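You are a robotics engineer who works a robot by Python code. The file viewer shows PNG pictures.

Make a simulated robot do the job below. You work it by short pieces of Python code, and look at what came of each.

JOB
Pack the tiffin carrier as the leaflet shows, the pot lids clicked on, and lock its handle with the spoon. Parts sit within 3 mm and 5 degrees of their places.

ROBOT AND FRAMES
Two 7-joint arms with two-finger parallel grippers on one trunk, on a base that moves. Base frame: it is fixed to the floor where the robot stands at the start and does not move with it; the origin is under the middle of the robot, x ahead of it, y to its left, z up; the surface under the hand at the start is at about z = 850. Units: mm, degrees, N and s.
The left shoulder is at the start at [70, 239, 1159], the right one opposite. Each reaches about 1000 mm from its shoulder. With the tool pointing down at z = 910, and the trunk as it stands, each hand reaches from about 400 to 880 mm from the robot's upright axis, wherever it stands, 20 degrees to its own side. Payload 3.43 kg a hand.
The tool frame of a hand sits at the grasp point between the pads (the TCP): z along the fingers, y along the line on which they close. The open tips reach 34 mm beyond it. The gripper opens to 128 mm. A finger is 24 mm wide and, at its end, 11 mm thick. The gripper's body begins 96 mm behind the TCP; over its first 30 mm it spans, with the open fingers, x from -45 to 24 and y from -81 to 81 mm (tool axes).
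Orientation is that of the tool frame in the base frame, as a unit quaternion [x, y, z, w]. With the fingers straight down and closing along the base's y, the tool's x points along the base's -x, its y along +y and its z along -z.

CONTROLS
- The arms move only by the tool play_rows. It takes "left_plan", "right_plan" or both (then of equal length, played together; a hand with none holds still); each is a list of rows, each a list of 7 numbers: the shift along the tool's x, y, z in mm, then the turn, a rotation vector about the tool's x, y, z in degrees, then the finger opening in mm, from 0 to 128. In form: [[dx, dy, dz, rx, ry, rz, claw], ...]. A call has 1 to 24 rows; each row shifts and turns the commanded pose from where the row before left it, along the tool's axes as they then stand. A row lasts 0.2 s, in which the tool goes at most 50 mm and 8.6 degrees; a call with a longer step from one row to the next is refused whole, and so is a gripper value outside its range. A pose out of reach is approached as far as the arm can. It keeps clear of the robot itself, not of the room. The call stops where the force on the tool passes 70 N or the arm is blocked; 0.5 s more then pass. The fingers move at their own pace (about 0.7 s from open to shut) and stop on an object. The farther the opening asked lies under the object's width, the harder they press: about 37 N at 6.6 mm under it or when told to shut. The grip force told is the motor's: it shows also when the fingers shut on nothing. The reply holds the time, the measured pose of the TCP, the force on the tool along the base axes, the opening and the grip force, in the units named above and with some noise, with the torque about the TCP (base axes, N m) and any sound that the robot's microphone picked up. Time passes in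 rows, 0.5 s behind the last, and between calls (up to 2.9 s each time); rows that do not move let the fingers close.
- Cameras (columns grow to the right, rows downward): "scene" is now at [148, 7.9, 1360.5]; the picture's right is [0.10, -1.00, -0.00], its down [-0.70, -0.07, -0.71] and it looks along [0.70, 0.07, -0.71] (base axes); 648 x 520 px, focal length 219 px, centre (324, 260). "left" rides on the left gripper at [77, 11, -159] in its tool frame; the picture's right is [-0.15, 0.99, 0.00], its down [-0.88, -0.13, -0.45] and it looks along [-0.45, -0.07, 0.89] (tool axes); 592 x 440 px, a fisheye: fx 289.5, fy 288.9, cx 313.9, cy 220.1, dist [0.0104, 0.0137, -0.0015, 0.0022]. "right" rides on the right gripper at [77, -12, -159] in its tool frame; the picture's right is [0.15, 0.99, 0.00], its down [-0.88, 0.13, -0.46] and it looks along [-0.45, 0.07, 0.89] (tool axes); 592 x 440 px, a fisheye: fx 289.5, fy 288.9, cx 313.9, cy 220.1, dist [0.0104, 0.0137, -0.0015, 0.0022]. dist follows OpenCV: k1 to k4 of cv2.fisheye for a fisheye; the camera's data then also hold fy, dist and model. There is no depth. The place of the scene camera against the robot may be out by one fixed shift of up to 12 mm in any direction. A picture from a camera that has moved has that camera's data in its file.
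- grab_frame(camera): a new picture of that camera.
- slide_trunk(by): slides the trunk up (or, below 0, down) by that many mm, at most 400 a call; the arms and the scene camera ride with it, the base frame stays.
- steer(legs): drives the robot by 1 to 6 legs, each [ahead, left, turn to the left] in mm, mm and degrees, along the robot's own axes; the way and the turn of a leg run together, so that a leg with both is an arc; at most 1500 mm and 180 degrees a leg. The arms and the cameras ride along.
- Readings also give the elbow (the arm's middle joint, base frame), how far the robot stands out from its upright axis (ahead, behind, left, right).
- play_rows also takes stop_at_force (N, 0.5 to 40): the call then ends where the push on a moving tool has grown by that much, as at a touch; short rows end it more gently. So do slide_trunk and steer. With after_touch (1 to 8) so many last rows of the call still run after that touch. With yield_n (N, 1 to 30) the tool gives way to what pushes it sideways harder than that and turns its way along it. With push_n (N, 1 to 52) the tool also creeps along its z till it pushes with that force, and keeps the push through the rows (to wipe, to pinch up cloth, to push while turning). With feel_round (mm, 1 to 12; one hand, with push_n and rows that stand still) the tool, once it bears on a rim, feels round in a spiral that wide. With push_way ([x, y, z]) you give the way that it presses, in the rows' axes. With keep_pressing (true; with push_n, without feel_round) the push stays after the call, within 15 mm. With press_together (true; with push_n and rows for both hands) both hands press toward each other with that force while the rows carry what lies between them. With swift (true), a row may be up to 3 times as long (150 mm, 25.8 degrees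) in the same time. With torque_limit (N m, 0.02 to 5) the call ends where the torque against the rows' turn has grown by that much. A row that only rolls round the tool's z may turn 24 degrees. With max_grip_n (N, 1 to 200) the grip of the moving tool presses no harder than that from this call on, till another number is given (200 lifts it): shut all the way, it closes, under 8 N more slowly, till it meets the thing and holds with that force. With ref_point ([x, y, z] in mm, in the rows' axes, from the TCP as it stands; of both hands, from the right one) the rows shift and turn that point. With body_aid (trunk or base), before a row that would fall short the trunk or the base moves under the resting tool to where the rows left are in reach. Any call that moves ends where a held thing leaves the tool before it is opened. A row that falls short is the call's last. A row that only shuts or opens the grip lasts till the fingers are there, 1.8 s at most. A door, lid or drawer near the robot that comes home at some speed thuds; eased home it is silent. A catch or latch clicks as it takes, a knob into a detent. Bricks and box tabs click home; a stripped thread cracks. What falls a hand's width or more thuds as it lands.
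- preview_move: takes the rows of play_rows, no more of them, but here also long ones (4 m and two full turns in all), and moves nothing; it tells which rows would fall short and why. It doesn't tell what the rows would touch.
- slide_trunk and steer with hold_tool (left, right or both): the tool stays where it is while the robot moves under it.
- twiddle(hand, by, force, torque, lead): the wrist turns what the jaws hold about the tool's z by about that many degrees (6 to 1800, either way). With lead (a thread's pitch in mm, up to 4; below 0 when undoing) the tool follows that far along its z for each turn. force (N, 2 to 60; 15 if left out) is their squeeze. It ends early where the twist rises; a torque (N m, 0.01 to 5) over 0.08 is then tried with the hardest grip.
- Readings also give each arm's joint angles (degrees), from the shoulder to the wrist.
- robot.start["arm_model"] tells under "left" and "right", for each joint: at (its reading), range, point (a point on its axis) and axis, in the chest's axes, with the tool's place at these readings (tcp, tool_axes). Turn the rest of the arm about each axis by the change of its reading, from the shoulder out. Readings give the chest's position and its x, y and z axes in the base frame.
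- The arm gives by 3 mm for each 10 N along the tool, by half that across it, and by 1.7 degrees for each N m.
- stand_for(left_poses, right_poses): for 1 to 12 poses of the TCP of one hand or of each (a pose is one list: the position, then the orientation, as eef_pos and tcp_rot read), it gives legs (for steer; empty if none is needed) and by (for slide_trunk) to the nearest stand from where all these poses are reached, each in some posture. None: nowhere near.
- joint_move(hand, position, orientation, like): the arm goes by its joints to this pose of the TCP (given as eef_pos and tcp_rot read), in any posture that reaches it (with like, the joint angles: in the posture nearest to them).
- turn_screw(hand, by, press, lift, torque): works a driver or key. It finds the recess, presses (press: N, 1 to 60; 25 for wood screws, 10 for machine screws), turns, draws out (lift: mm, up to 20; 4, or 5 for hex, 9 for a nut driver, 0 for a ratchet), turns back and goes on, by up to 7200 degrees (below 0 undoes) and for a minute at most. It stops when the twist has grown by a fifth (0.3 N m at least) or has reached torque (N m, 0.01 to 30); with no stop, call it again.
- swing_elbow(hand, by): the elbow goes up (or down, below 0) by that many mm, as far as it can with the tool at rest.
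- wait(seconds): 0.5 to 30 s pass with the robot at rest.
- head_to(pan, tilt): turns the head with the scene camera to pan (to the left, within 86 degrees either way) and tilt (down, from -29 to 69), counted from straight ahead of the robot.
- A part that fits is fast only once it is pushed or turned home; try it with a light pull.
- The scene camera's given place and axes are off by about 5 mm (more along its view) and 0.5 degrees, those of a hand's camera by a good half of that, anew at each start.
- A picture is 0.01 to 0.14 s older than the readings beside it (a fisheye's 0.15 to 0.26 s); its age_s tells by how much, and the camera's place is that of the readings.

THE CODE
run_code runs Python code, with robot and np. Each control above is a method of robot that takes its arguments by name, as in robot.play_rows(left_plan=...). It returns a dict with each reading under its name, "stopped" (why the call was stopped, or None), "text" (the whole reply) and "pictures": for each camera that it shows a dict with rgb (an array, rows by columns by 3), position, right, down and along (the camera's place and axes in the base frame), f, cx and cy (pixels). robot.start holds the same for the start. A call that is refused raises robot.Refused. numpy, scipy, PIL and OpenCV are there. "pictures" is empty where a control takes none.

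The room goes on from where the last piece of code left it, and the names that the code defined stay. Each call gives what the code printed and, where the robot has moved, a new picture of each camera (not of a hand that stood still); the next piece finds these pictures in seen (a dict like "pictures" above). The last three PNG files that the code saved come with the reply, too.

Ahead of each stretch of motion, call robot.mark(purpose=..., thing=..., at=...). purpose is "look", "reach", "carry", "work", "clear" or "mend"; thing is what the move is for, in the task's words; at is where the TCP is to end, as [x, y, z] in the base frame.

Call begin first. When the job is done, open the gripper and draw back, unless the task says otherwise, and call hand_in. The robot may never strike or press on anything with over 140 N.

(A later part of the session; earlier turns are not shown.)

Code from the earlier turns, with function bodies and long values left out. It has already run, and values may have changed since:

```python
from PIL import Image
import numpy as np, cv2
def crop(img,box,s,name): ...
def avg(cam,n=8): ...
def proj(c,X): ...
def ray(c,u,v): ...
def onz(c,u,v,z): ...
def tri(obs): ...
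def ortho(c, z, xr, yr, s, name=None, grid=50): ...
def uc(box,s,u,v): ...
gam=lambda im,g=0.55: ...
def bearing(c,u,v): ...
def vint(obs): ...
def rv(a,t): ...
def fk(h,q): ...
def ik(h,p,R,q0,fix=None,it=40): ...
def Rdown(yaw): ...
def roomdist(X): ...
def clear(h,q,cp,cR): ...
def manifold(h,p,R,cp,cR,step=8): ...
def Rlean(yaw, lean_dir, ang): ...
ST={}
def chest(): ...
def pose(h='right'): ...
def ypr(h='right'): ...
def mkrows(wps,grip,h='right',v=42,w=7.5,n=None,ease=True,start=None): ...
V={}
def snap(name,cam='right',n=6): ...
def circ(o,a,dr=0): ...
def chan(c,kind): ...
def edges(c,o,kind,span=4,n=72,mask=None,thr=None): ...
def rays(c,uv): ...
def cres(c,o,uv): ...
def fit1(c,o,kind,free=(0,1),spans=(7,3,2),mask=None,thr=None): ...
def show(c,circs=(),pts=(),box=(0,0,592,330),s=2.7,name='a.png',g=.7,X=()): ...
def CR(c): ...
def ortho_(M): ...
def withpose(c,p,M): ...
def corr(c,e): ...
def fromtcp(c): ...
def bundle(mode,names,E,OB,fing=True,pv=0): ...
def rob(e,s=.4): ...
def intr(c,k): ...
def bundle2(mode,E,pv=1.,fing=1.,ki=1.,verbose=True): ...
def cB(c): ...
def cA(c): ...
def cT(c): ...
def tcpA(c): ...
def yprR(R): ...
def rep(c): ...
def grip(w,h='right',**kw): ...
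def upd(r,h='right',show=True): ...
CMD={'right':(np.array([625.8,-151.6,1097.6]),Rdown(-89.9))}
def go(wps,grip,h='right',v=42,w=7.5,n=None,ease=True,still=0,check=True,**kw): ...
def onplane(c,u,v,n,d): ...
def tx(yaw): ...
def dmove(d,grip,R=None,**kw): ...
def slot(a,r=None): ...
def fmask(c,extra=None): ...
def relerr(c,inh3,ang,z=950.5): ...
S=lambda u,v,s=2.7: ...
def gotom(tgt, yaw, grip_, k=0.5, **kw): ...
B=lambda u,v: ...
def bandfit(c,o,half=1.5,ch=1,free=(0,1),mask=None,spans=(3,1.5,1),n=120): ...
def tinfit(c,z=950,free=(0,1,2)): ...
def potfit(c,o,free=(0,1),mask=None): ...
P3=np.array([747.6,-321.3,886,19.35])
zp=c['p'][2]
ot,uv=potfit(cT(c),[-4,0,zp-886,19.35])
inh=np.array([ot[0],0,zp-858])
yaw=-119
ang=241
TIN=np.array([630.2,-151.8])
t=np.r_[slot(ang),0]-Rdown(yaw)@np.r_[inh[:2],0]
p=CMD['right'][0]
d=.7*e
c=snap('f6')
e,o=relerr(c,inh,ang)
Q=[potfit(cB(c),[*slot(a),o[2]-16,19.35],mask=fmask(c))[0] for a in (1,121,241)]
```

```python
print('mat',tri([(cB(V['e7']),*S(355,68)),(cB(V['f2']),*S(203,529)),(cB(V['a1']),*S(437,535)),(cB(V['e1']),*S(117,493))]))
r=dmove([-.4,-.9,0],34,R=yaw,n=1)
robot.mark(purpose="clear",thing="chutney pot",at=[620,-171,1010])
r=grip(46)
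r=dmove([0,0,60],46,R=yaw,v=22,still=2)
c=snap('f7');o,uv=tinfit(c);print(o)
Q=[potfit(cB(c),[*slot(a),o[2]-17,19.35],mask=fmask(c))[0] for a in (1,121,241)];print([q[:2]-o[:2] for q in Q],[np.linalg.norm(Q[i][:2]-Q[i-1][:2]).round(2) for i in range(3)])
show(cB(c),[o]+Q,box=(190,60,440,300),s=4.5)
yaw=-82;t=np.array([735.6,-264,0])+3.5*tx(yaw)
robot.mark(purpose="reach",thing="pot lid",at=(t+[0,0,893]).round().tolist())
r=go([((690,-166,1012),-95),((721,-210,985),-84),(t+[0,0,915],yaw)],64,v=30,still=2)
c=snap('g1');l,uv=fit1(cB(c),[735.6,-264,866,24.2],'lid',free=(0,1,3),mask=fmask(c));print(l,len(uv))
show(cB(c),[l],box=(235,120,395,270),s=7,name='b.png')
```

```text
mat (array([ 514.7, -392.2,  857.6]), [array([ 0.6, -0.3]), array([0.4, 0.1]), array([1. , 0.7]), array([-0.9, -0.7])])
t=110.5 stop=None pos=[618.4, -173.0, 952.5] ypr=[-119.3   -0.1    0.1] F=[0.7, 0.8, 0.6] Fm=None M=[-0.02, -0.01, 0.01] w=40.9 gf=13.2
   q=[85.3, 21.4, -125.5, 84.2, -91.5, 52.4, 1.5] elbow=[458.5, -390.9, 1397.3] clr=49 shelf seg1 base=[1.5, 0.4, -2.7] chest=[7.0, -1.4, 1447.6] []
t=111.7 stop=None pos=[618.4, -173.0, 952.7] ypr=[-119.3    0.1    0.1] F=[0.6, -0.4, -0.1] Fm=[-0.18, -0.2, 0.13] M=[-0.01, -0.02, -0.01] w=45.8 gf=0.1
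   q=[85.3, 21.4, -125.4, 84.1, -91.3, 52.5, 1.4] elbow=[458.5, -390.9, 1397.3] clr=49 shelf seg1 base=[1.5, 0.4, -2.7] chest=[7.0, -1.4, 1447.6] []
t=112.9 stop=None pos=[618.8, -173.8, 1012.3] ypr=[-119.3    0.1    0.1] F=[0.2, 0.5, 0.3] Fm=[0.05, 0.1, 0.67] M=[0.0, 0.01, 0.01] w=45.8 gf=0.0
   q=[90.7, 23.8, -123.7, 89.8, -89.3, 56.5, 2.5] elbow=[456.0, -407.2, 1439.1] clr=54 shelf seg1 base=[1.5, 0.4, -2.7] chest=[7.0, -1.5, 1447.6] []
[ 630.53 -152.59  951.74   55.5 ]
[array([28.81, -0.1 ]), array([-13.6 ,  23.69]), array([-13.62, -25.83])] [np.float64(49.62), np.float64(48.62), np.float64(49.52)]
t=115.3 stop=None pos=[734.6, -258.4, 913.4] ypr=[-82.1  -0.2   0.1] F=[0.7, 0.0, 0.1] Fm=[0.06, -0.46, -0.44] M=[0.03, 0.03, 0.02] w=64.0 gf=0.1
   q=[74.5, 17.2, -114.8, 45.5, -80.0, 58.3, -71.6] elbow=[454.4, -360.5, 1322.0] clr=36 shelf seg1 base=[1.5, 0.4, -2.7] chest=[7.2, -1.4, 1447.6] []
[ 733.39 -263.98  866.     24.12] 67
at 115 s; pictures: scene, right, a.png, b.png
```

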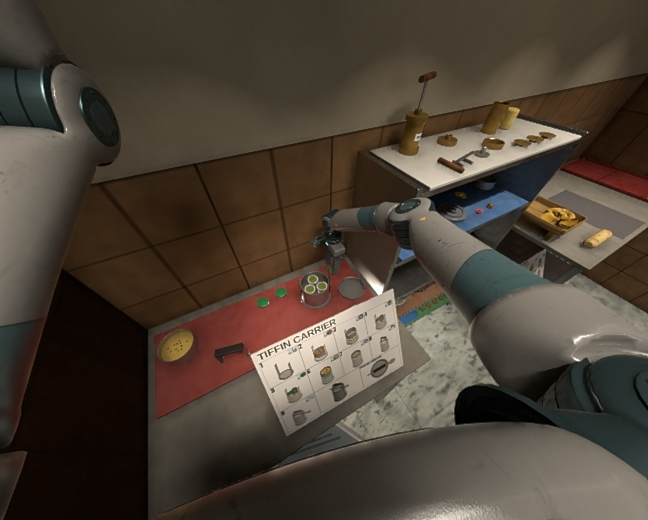

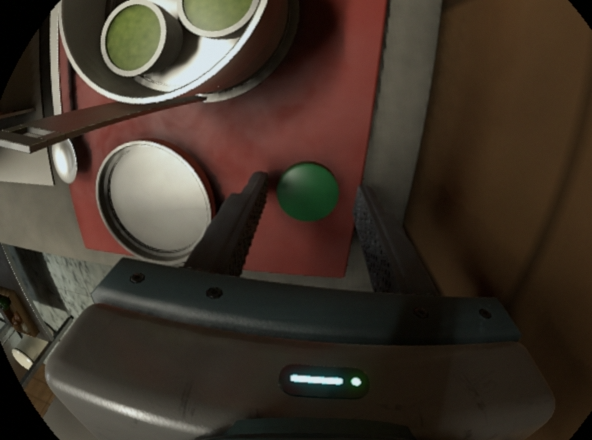

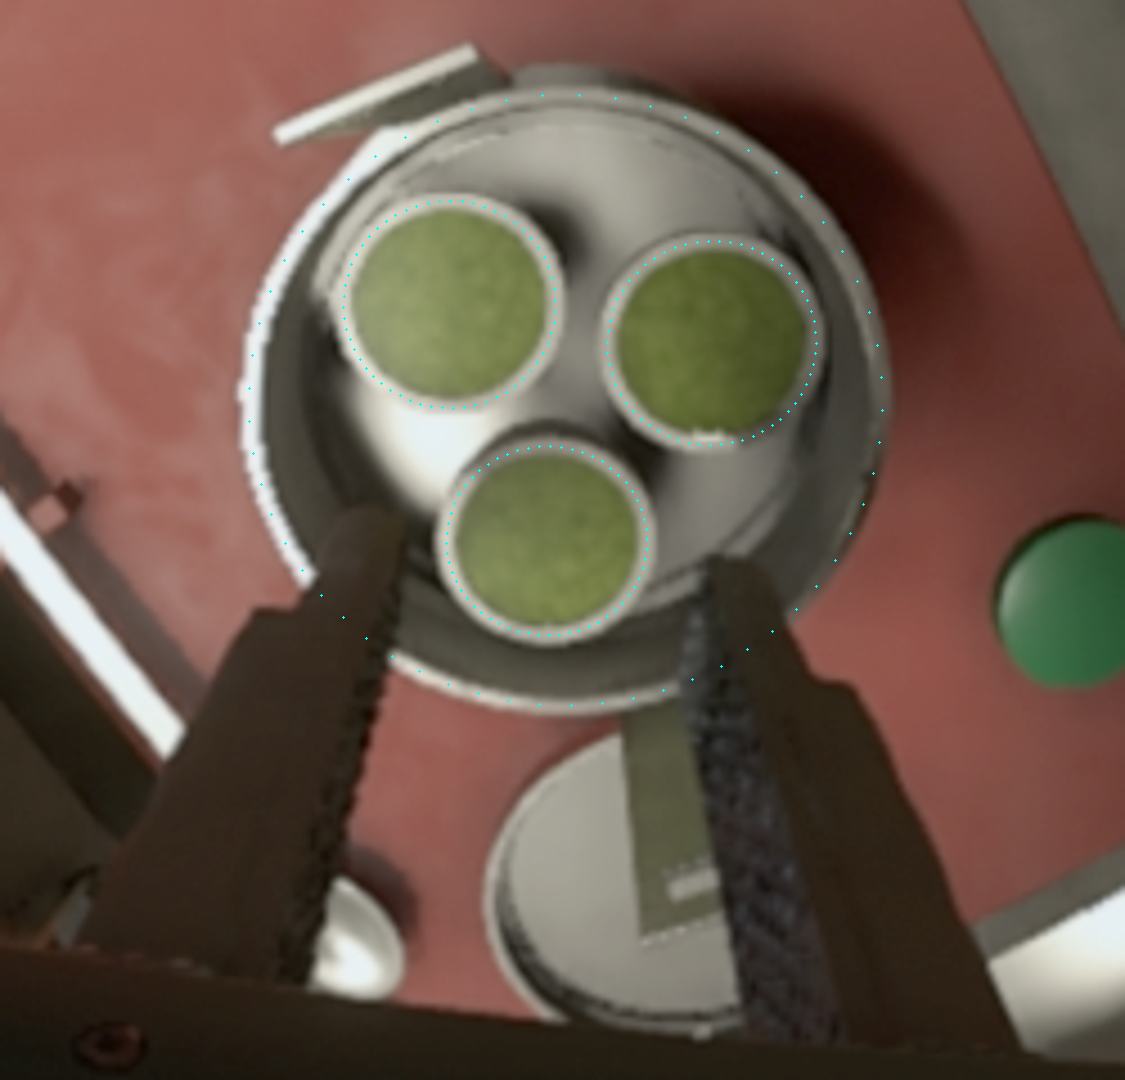

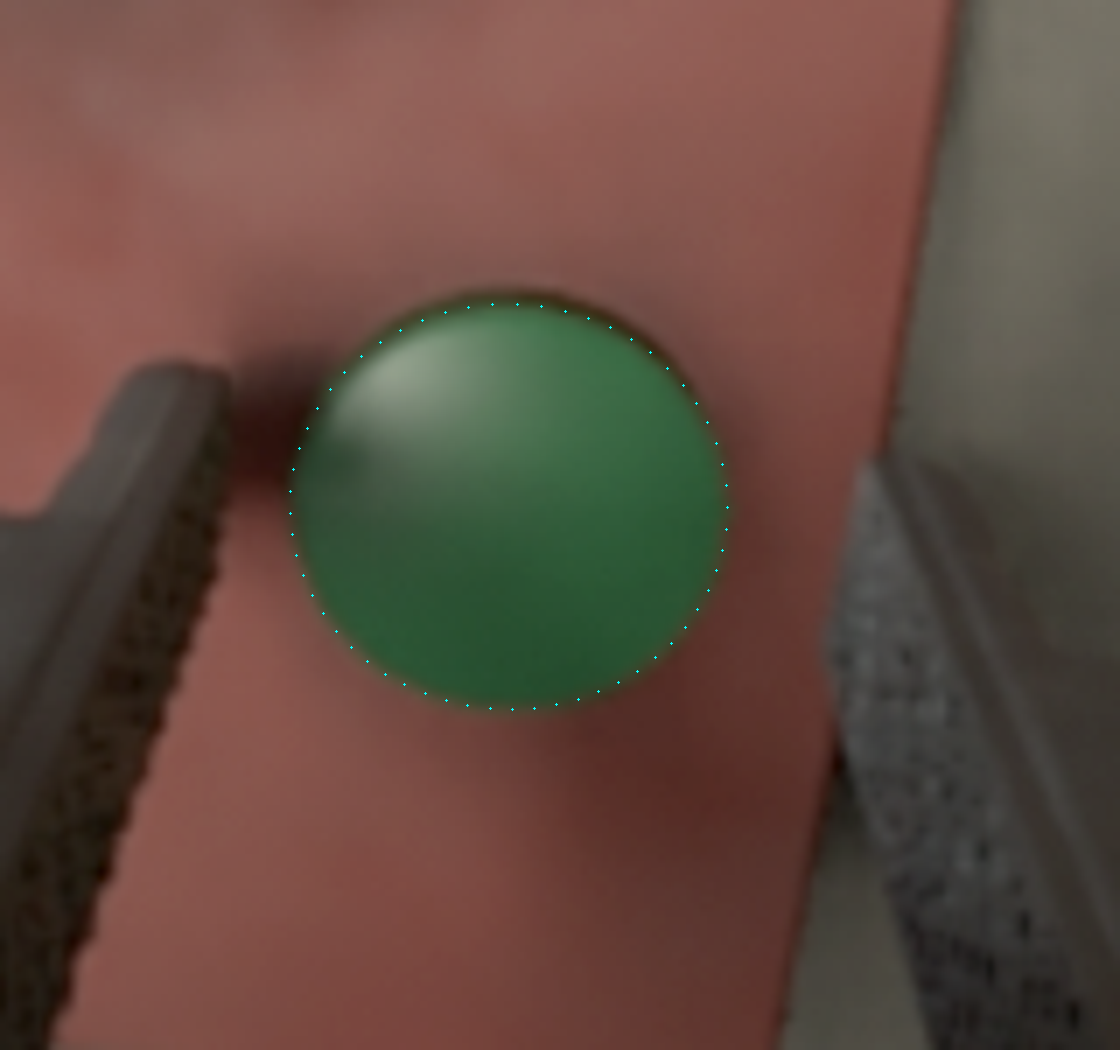

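```python
l,uv=fit1(cB(c),[735.6,-264,864.5,24.2],'lid',free=(0,1,3),mask=fmask(c));print(l)
t=np.r_[l[:2],0]+4.2*tx(yaw)+0.5*np.r_[(CMD['right'][0]-pose()[0])[:2],0]
r=go([(t+[0,0,898],yaw),(t+[0,0,886],yaw)],64,v=3,stop_at_force=2.5)
c=snap('g2');l2,uv=fit1(cT(c),[-4,0,27.5,24.2],'lid',free=(0,1,3),mask=fmask(c));print(l2,len(uv))
show(cT(c),[l2],box=(235,120,395,270),s=7,name='b.png')
```

```text
[ 733.54 -264.56  864.5    24.29]
t=117.5 stop=stopped in row 8 (right hand): the force on the tool changed by as much as was asked; the  pos=[734.7, -262.3, 896.5] ypr=[-82.1   0.1   0.1] F=[-0.5, 1.4, -0.1] Fm=None M=[0.0, 0.0, -0.03] w=64.0 gf=0.0
   q=[72.4, 16.0, -114.2, 42.0, -79.7, 57.9, -73.7] elbow=[451.6, -350.9, 1308.8] clr=42 shelf seg1 base=[1.5, 0.4, -2.7] chest=[6.7, -1.2, 1448.5] []
[-2.82  0.61 27.5  23.91] 63
at 118 s; pictures: scene, right, b.png
```

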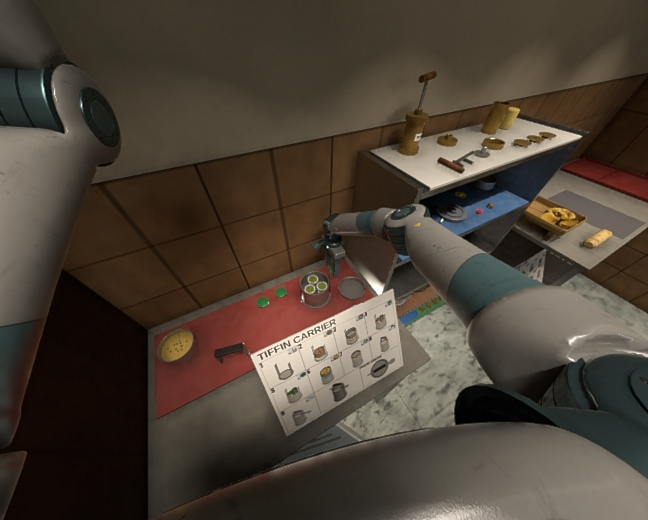

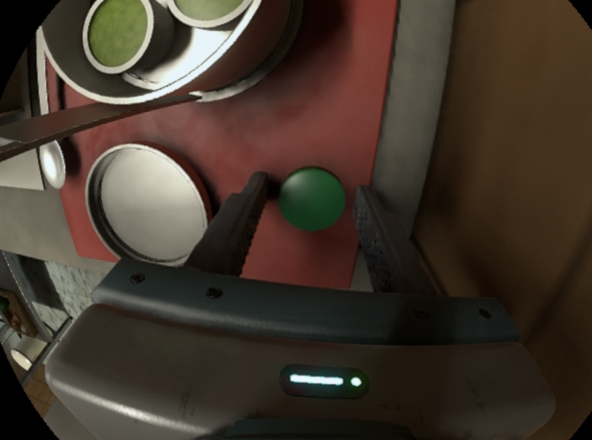

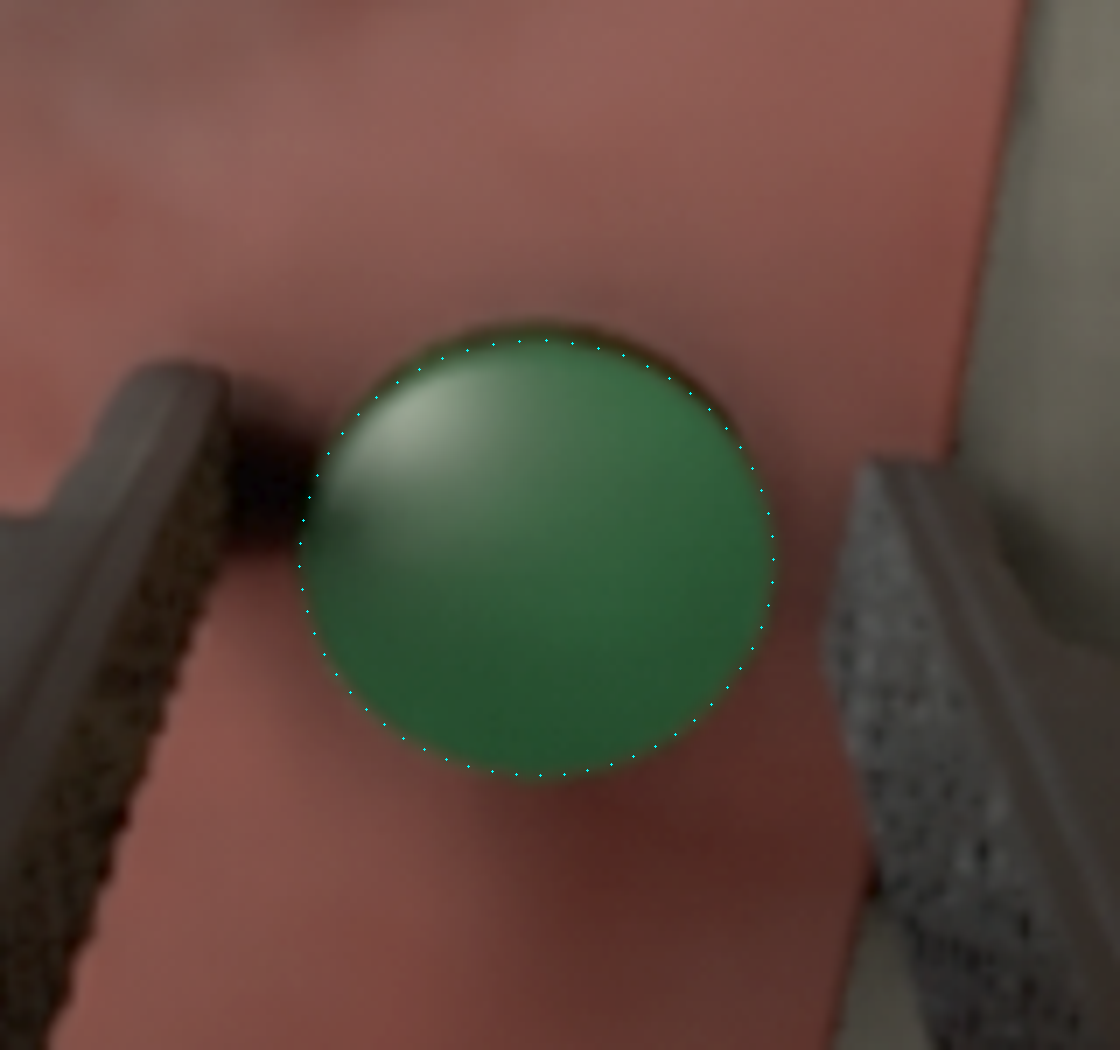

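```python
r=dmove([0,0,-2],64,R=yaw,n=1,still=2)
r=grip(38,max_grip_n=200)
c=snap('g3');l2,uv=fit1(cT(c),[-4,0,28,24.2],'lid',free=(0,1,3),mask=fmask(c));print(l2,len(uv))
show(cT(c),[l2],box=(235,120,395,270),s=7,name='b.png',g=.5)
```

```text
t=118.2 stop=None pos=[734.4, -262.8, 896.5] ypr=[-82.1   0.   -0. ] F=[0.6, -1.1, 3.2] Fm=[-0.28, -0.35, 2.6] M=[-0.03, 0.1, 0.02] w=64.0 gf=0.0
   q=[72.3, 15.9, -114.2, 41.6, -79.7, 58.0, -74.0] elbow=[452.7, -349.4, 1307.1] clr=42 back seg2 base=[1.5, 0.4, -2.7] chest=[7.0, -0.9, 1448.3] []
t=118.8 stop=None pos=[734.4, -262.8, 896.6] ypr=[-82.    0.2  -0. ] F=[-0.3, -0.4, 4.3] Fm=[-0.36, -0.58, 4.09] M=[-0.05, 0.05, 0.0] w=46.5 gf=32.1
   q=[72.2, 15.7, -114.1, 41.2, -79.6, 58.1, -74.3] elbow=[450.0, -349.9, 1310.8] clr=42 back seg2 base=[1.5, 0.4, -2.7] chest=[6.6, -0.9, 1448.3] []
[-2.46  0.22 28.   24.03] 46
at 119 s; pictures: scene, right, b.png
```

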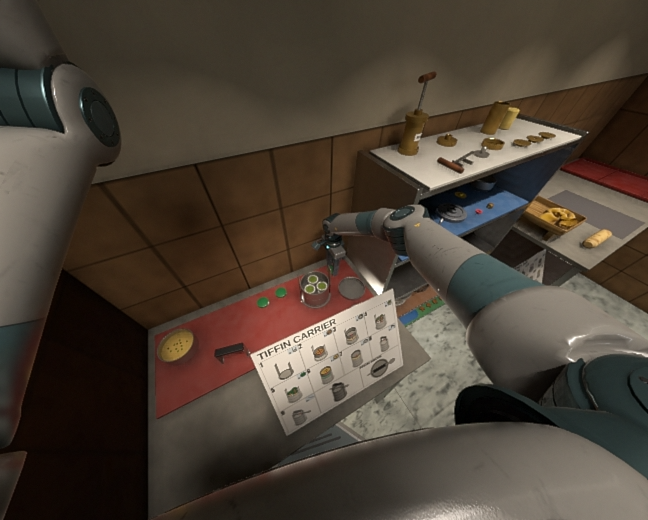

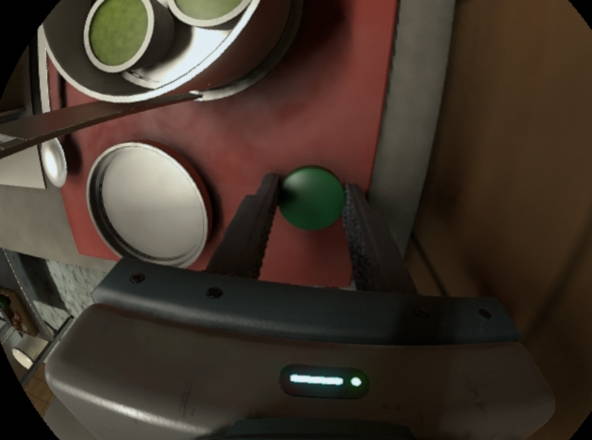

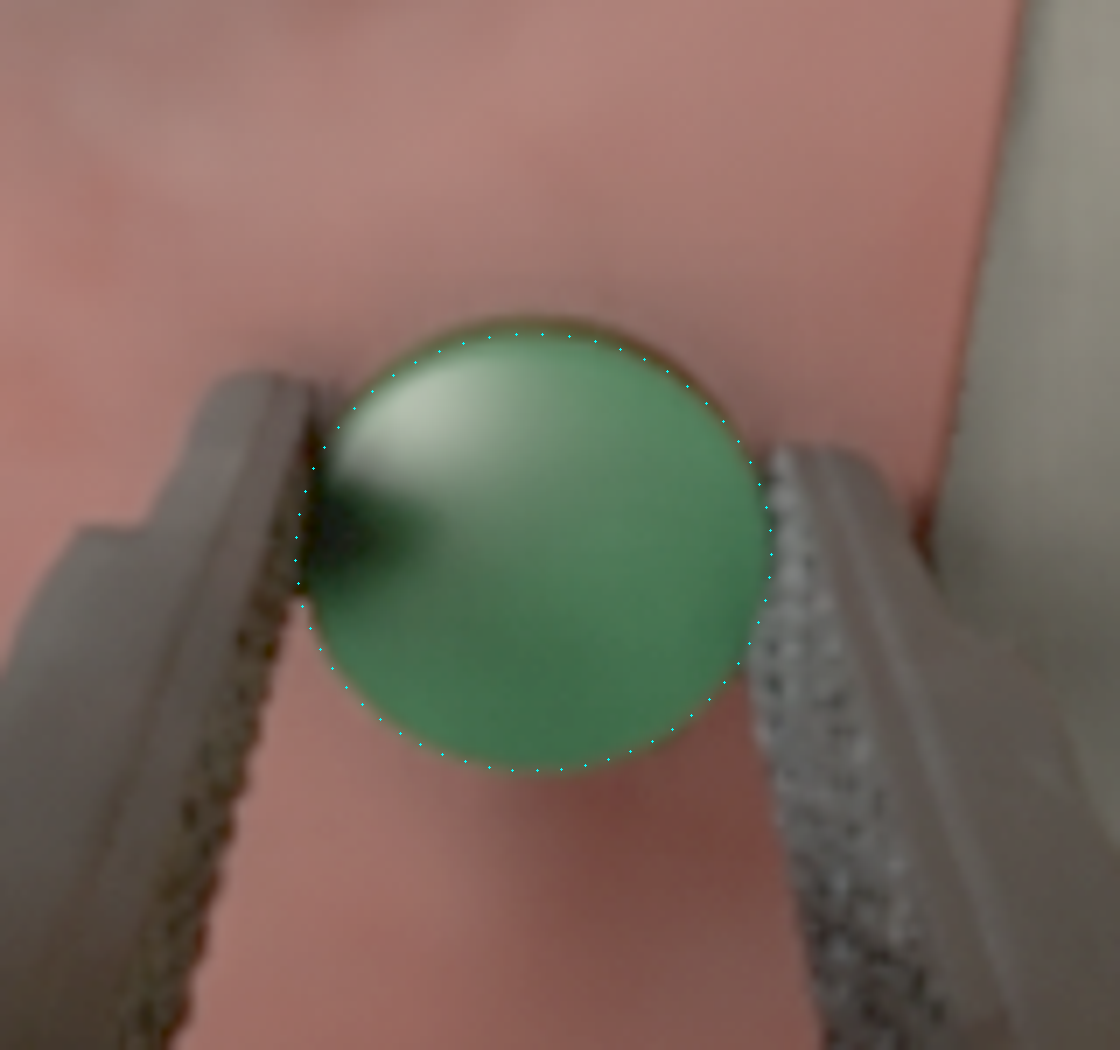

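```python
REL={1:np.array([28.8,-.05]),121:np.array([-13.55,23.75]),241:np.array([-13.6,-25.8])}
def lidaim(c,inl,ang,open_=(1,121,241),box=(190,60,440,300)):
    o,uv=tinfit(c);mk=fmask(c,[[inl[0],inl[1],27,26],[inl[0],inl[1],35,26]]);est=[];Q=[]
    for a in open_:
        q,u=bandfit(cB(c),[*(o[:2]+REL[a]),o[2]-17,19.35],1.6,2,mask=mk,spans=(2.5,1.2,1));Q.append(q)
        print('  pot',a,q[:2]-o[:2],len(u))
        if a==ang and len(u)>55: est=[q[:2]]*3+est
        elif len(u)>55: est.append(q[:2]-REL[a]+REL[ang])
    est.append(o[:2]+REL[ang]);P=c['p']+c['R']@np.r_[inl[:2],34]
    e=np.mean(est,0)-P[:2];print('tin',o,len(uv),'lid bottom',P,'above pot',P[2]-o[2]+17,'err',e)
    show(cB(c),[o]+[q for q in Q if np.isfinite(q[0])],box=box,s=4.5,g=.6);return e,o
inl=np.array([-2.2,0,0]);ang=241;yaw=-119
t=np.r_[TIN+REL[ang],0]-Rdown(yaw)@inl
robot.mark(purpose="carry",thing="pot lid",at=(t+[0,0,964]).round().tolist())
p=CMD['right'][0]
r=go([(p+[0,2,35],-82),((721,-205,992),-84),((690,-167,1010),-94),(t+[0,0,1000],yaw)],38,v=30,still=2)
c=snap('g4');e,o=lidaim(c,inl,ang);print(fit1(cT(c),[-2.4,0,28,24],'lid',free=(0,1,3),mask=fmask(c),spans=(3,2))[0])
```

```text
t=121.5 stop=None pos=[616.5, -175.0, 1000.4] ypr=[-119.1    0.4   -0.1] F=[-0.7, 0.3, -0.9] Fm=[-0.18, -0.02, 0.14] M=[-0.02, -0.03, -0.03] w=46.6 gf=31.9
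   q=[88.4, 24.4, -121.7, 89.1, -91.4, 57.6, 2.0] elbow=[452.5, -411.9, 1417.9] clr=47 shelf seg1 base=[1.5, 0.4, -2.7] chest=[7.4, -1.0, 1448.6] []
  pot 1 [28.76 -0.35] 120
  pot 121 [-13.6  23.6] 96
  pot 241 [-11.46 -26.22] 24
tin [ 629.47 -151.31  949.87   55.5 ] 72 lid bottom [ 615.22 -176.97  966.41] above pot 33.53906652032538 err [ 0.62 -0.29]
[-2.61  0.09 28.   23.89]
at 122 s; pictures: scene, right, a.png
```

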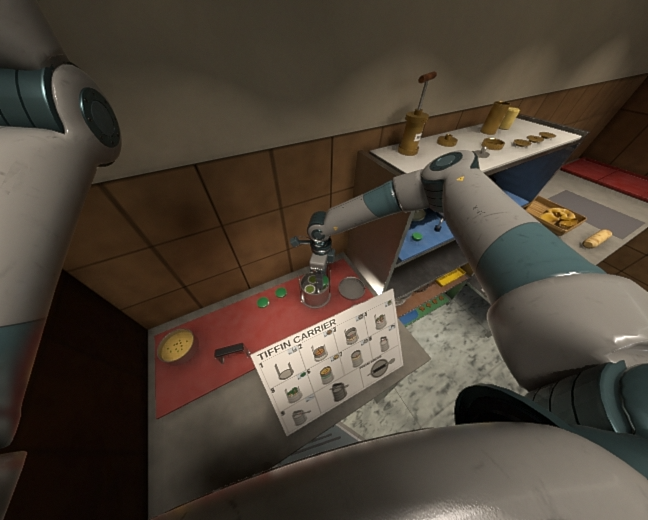

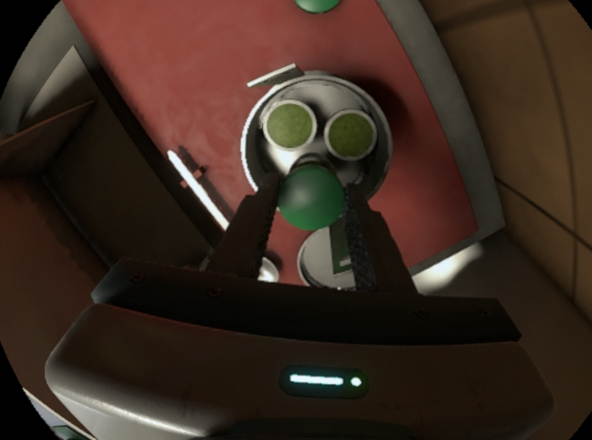

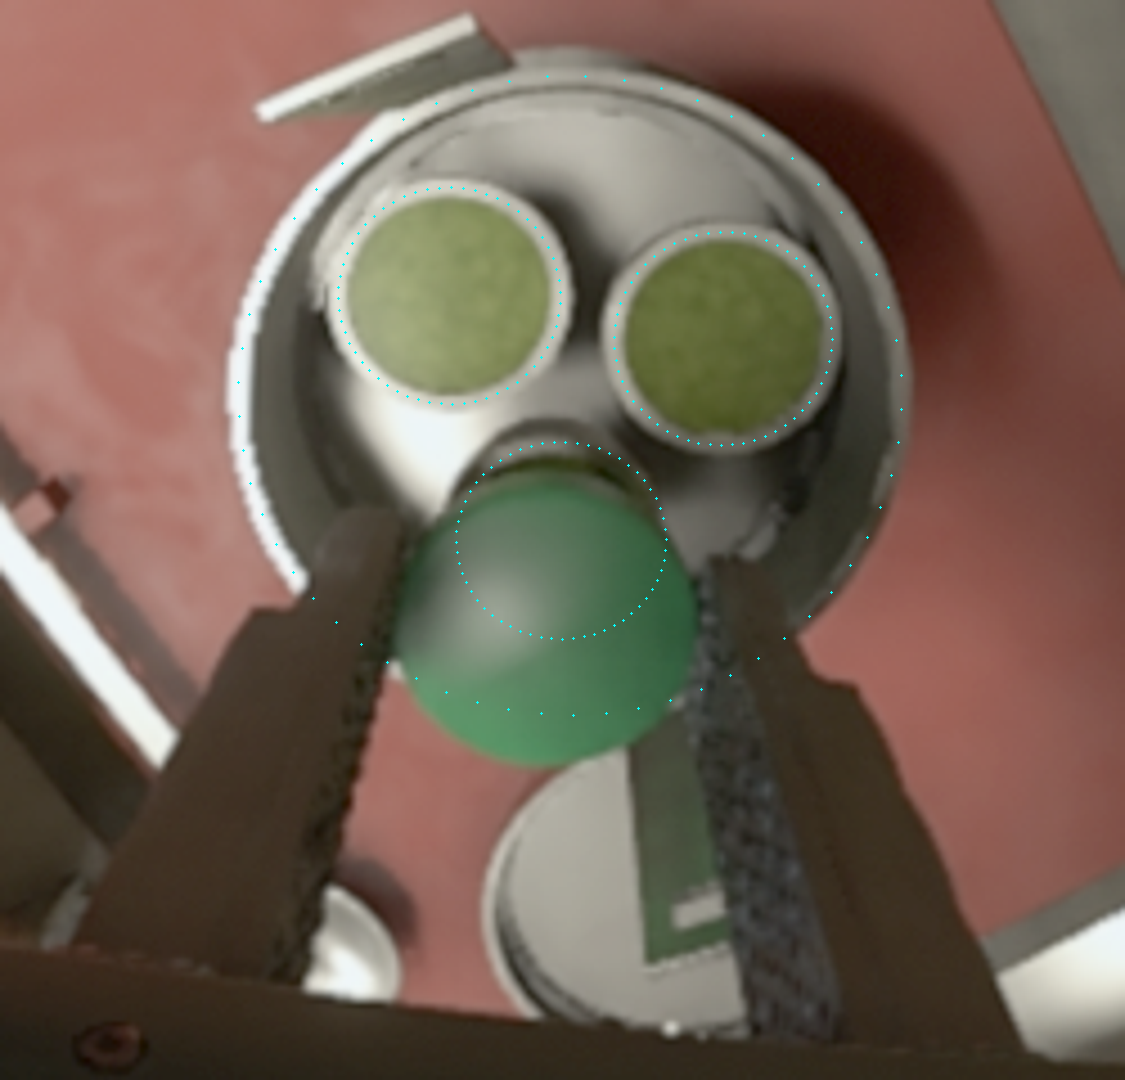

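```python
inl=np.array([-2.4,0,0])
d=e-0.5*(CMD['right'][0]-pose()[0])[:2];p=CMD['right'][0]
r=go([(p+[*d,-8],yaw),(np.r_[p[:2]+d,975],yaw)],38,v=5,still=2,stop_at_force=3)
c=snap('g5');e,o=lidaim(c,inl,ang,(1,121))
```

```text
t=123.3 stop=None pos=[617.9, -175.9, 975.5] ypr=[-119.1    0.4   -0.1] F=[0.3, -0.6, -0.1] Fm=[0.27, 0.18, -0.06] M=[0.01, -0.01, 0.0] w=46.6 gf=32.3
   q=[85.8, 23.6, -122.0, 86.5, -92.5, 56.2, 1.2] elbow=[452.1, -407.1, 1400.8] clr=44 shelf seg1 base=[1.5, 0.4, -2.7] chest=[7.1, -1.0, 1448.6] []
  pot 1 [28.74 -0.29] 120
  pot 121 [-13.5   23.81] 105
tin [ 629.79 -152.29  950.3    55.5 ] 88 lid bottom [ 616.52 -178.04  941.51] above pot 8.210984889483825 err [-0.34 -0.11]
at 123 s; pictures: scene, right, a.png
```

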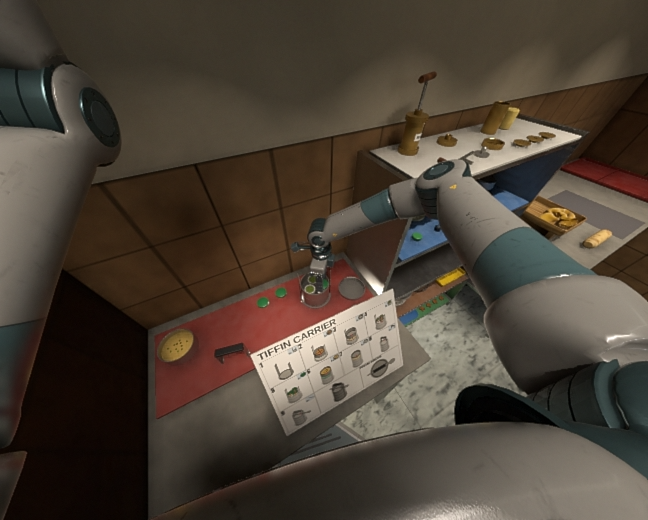

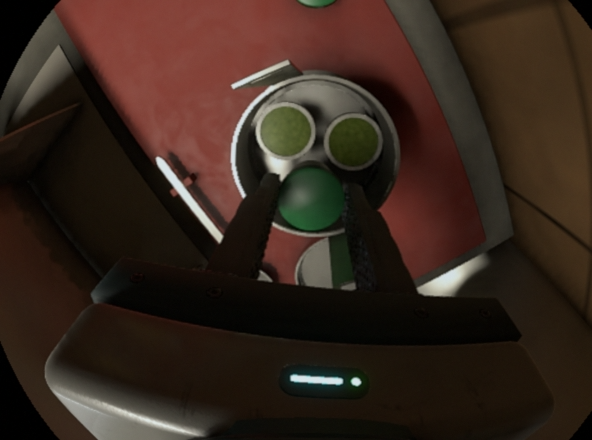

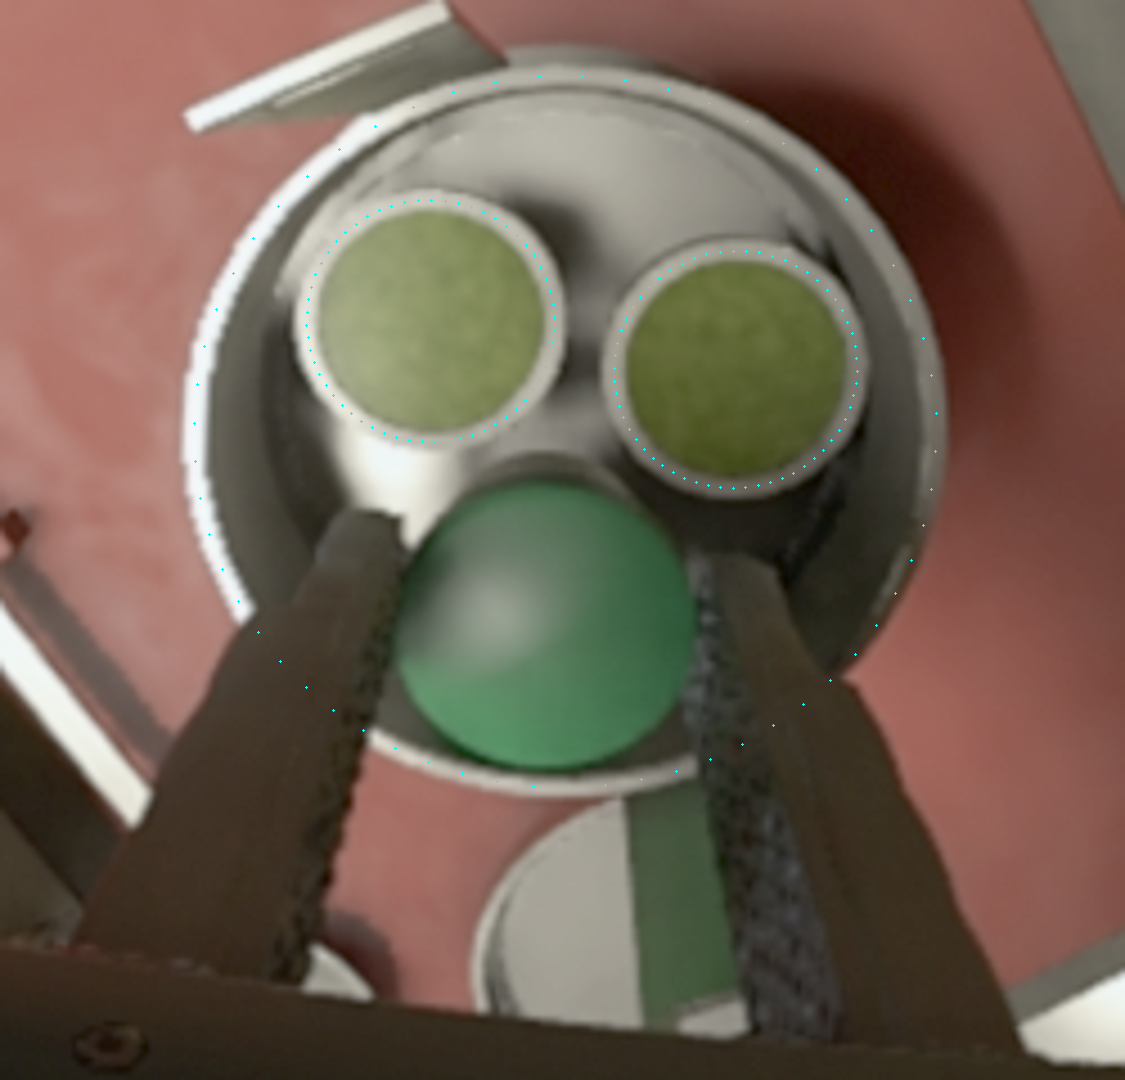

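```python
r=dmove([-.2,0,-16],38,R=yaw,v=1.5,stop_at_force=4)
c=snap('g6');e,o=lidaim(c,inl,ang,(1,121));print(fit1(cT(c),[-2.4,0,28,24],'lid',free=(0,1,3),mask=fmask(c),spans=(3,2))[0])
```

```text
t=126.1 stop=stopped in row 11 (right hand): the force on the tool changed by as much as was asked; the pos=[615.7, -174.5, 963.0] ypr=[-118.9   -0.3    0. ] F=[-1.0, -0.7, 1.8] Fm=None M=[0.01, 0.08, 0.01] w=46.6 gf=31.8
   q=[84.7, 23.3, -122.2, 85.9, -93.6, 55.4, 1.6] elbow=[453.7, -402.4, 1394.2] clr=44 shelf seg1 base=[1.5, 0.4, -2.7] chest=[7.0, -1.0, 1448.5] ['heard: snap']
  pot 1 [28.87 -0.22] 120
  pot 121 [-13.47  23.77] 110
tin [ 628.92 -151.28  949.63   55.5 ] 86 lid bottom [ 614.69 -176.59  928.99] above pot -3.637735883900973 err [ 0.68 -0.54]
[-2.7  0.1 28.  24. ]
at 126 s; pictures: scene, right, a.png
```

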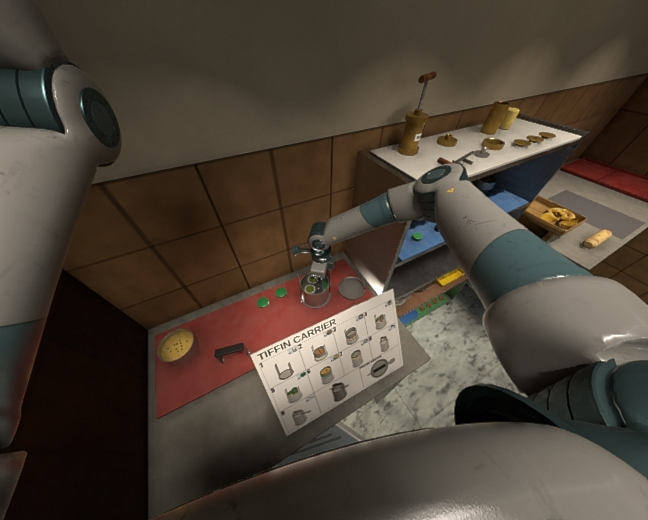

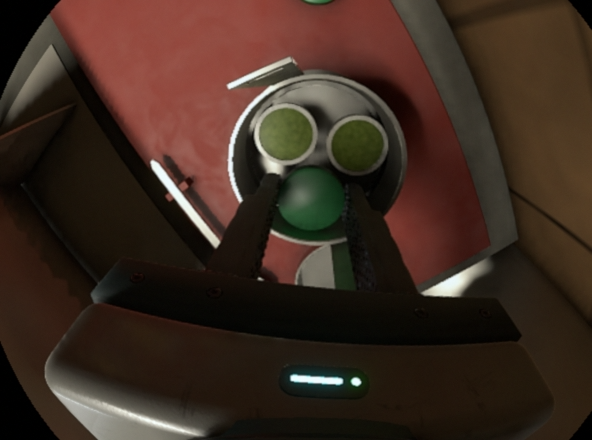

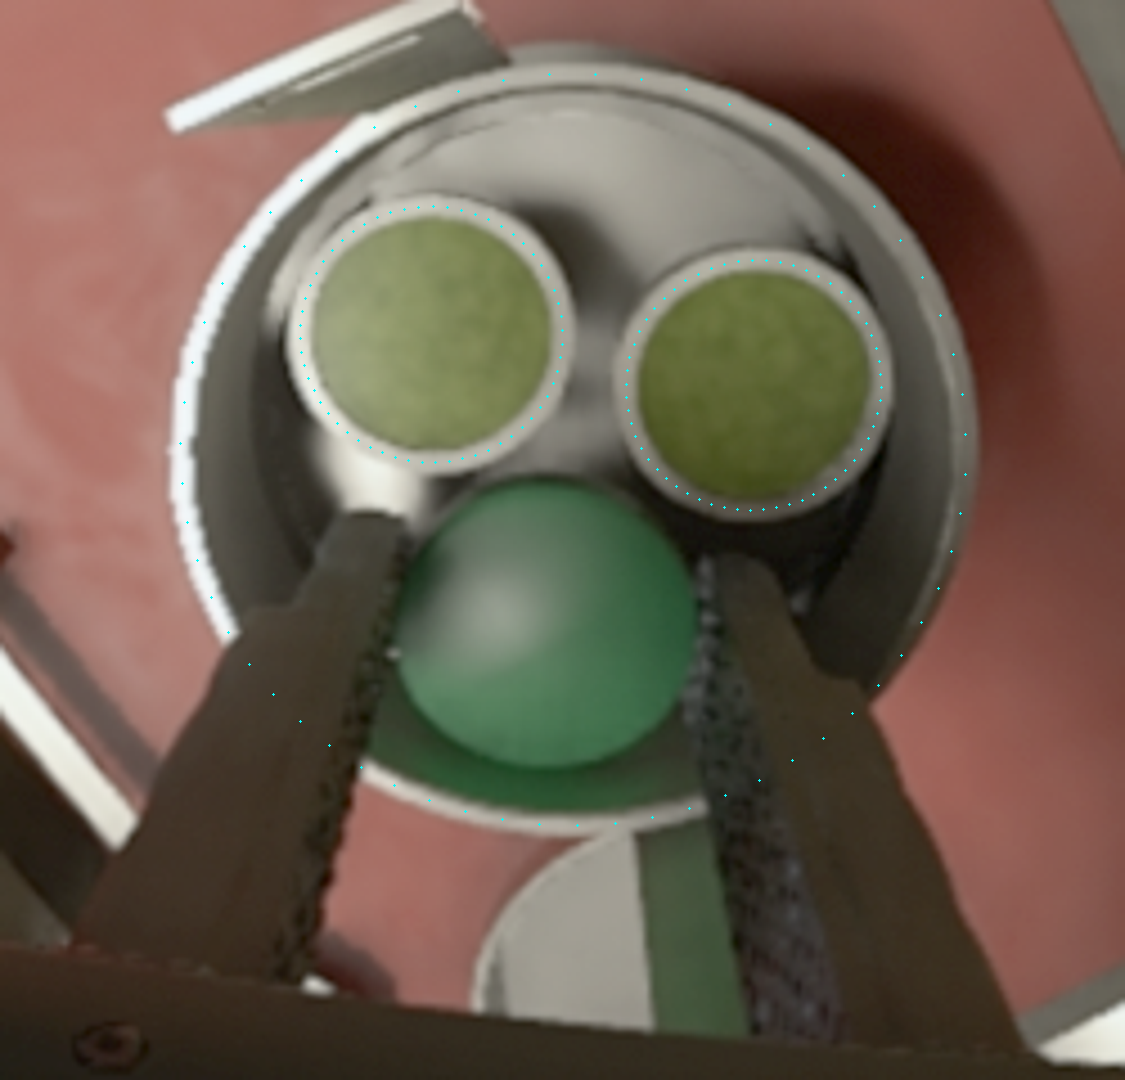

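```python
robot.mark(purpose="work",thing="pot lid",at=[616,-175,963])
r=dmove([0,0,-3.5],38,R=yaw,n=2,still=2)
r=dmove([0,0,10],38,R=yaw,n=3,still=5)
c=snap('g7')
ims=[show(cT(V[v]),box=(270,145,355,240),s=6,name=None,g=.5) for v in ('g5','g6','g7')]
Image.fromarray(np.hstack(ims)).save('b.png')
e,o=lidaim(c,inl,ang,(1,121))
```

```text
t=126.9 stop=None pos=[615.9, -174.6, 962.7] ypr=[-118.9   -0.2    0.1] F=[-1.8, -1.6, 9.2] Fm=[-0.81, -0.04, 8.66] M=[0.08, 0.2, 0.01] w=46.6 gf=32.1
   q=[84.5, 23.2, -122.1, 85.4, -93.3, 55.4, 1.1] elbow=[453.0, -403.3, 1390.2] clr=45 shelf seg1 base=[1.5, 0.4, -2.7] chest=[5.5, -1.0, 1448.7] []
t=128.6 stop=None pos=[617.0, -175.7, 969.1] ypr=[-118.9   -0.4    0.1] F=[0.7, 0.2, 0.3] Fm=[-0.29, -0.06, -0.36] M=[-0.02, 0.04, 0.02] w=46.6 gf=32.0
   q=[85.2, 23.5, -122.0, 86.6, -93.7, 55.8, 2.0] elbow=[452.6, -404.7, 1397.9] clr=44 shelf seg1 base=[1.5, 0.4, -2.7] chest=[6.7, -2.1, 1448.7] []
  pot 1 [28.84 -0.26] 120
  pot 121 [-13.57  23.71] 109
tin [ 630.27 -152.14  950.4    55.5 ] 89 lid bottom [ 616.05 -177.76  935.09] above pot 1.688519147256443 err [ 0.63 -0.27]
at 129 s; pictures: scene, right, b.png, a.png
```

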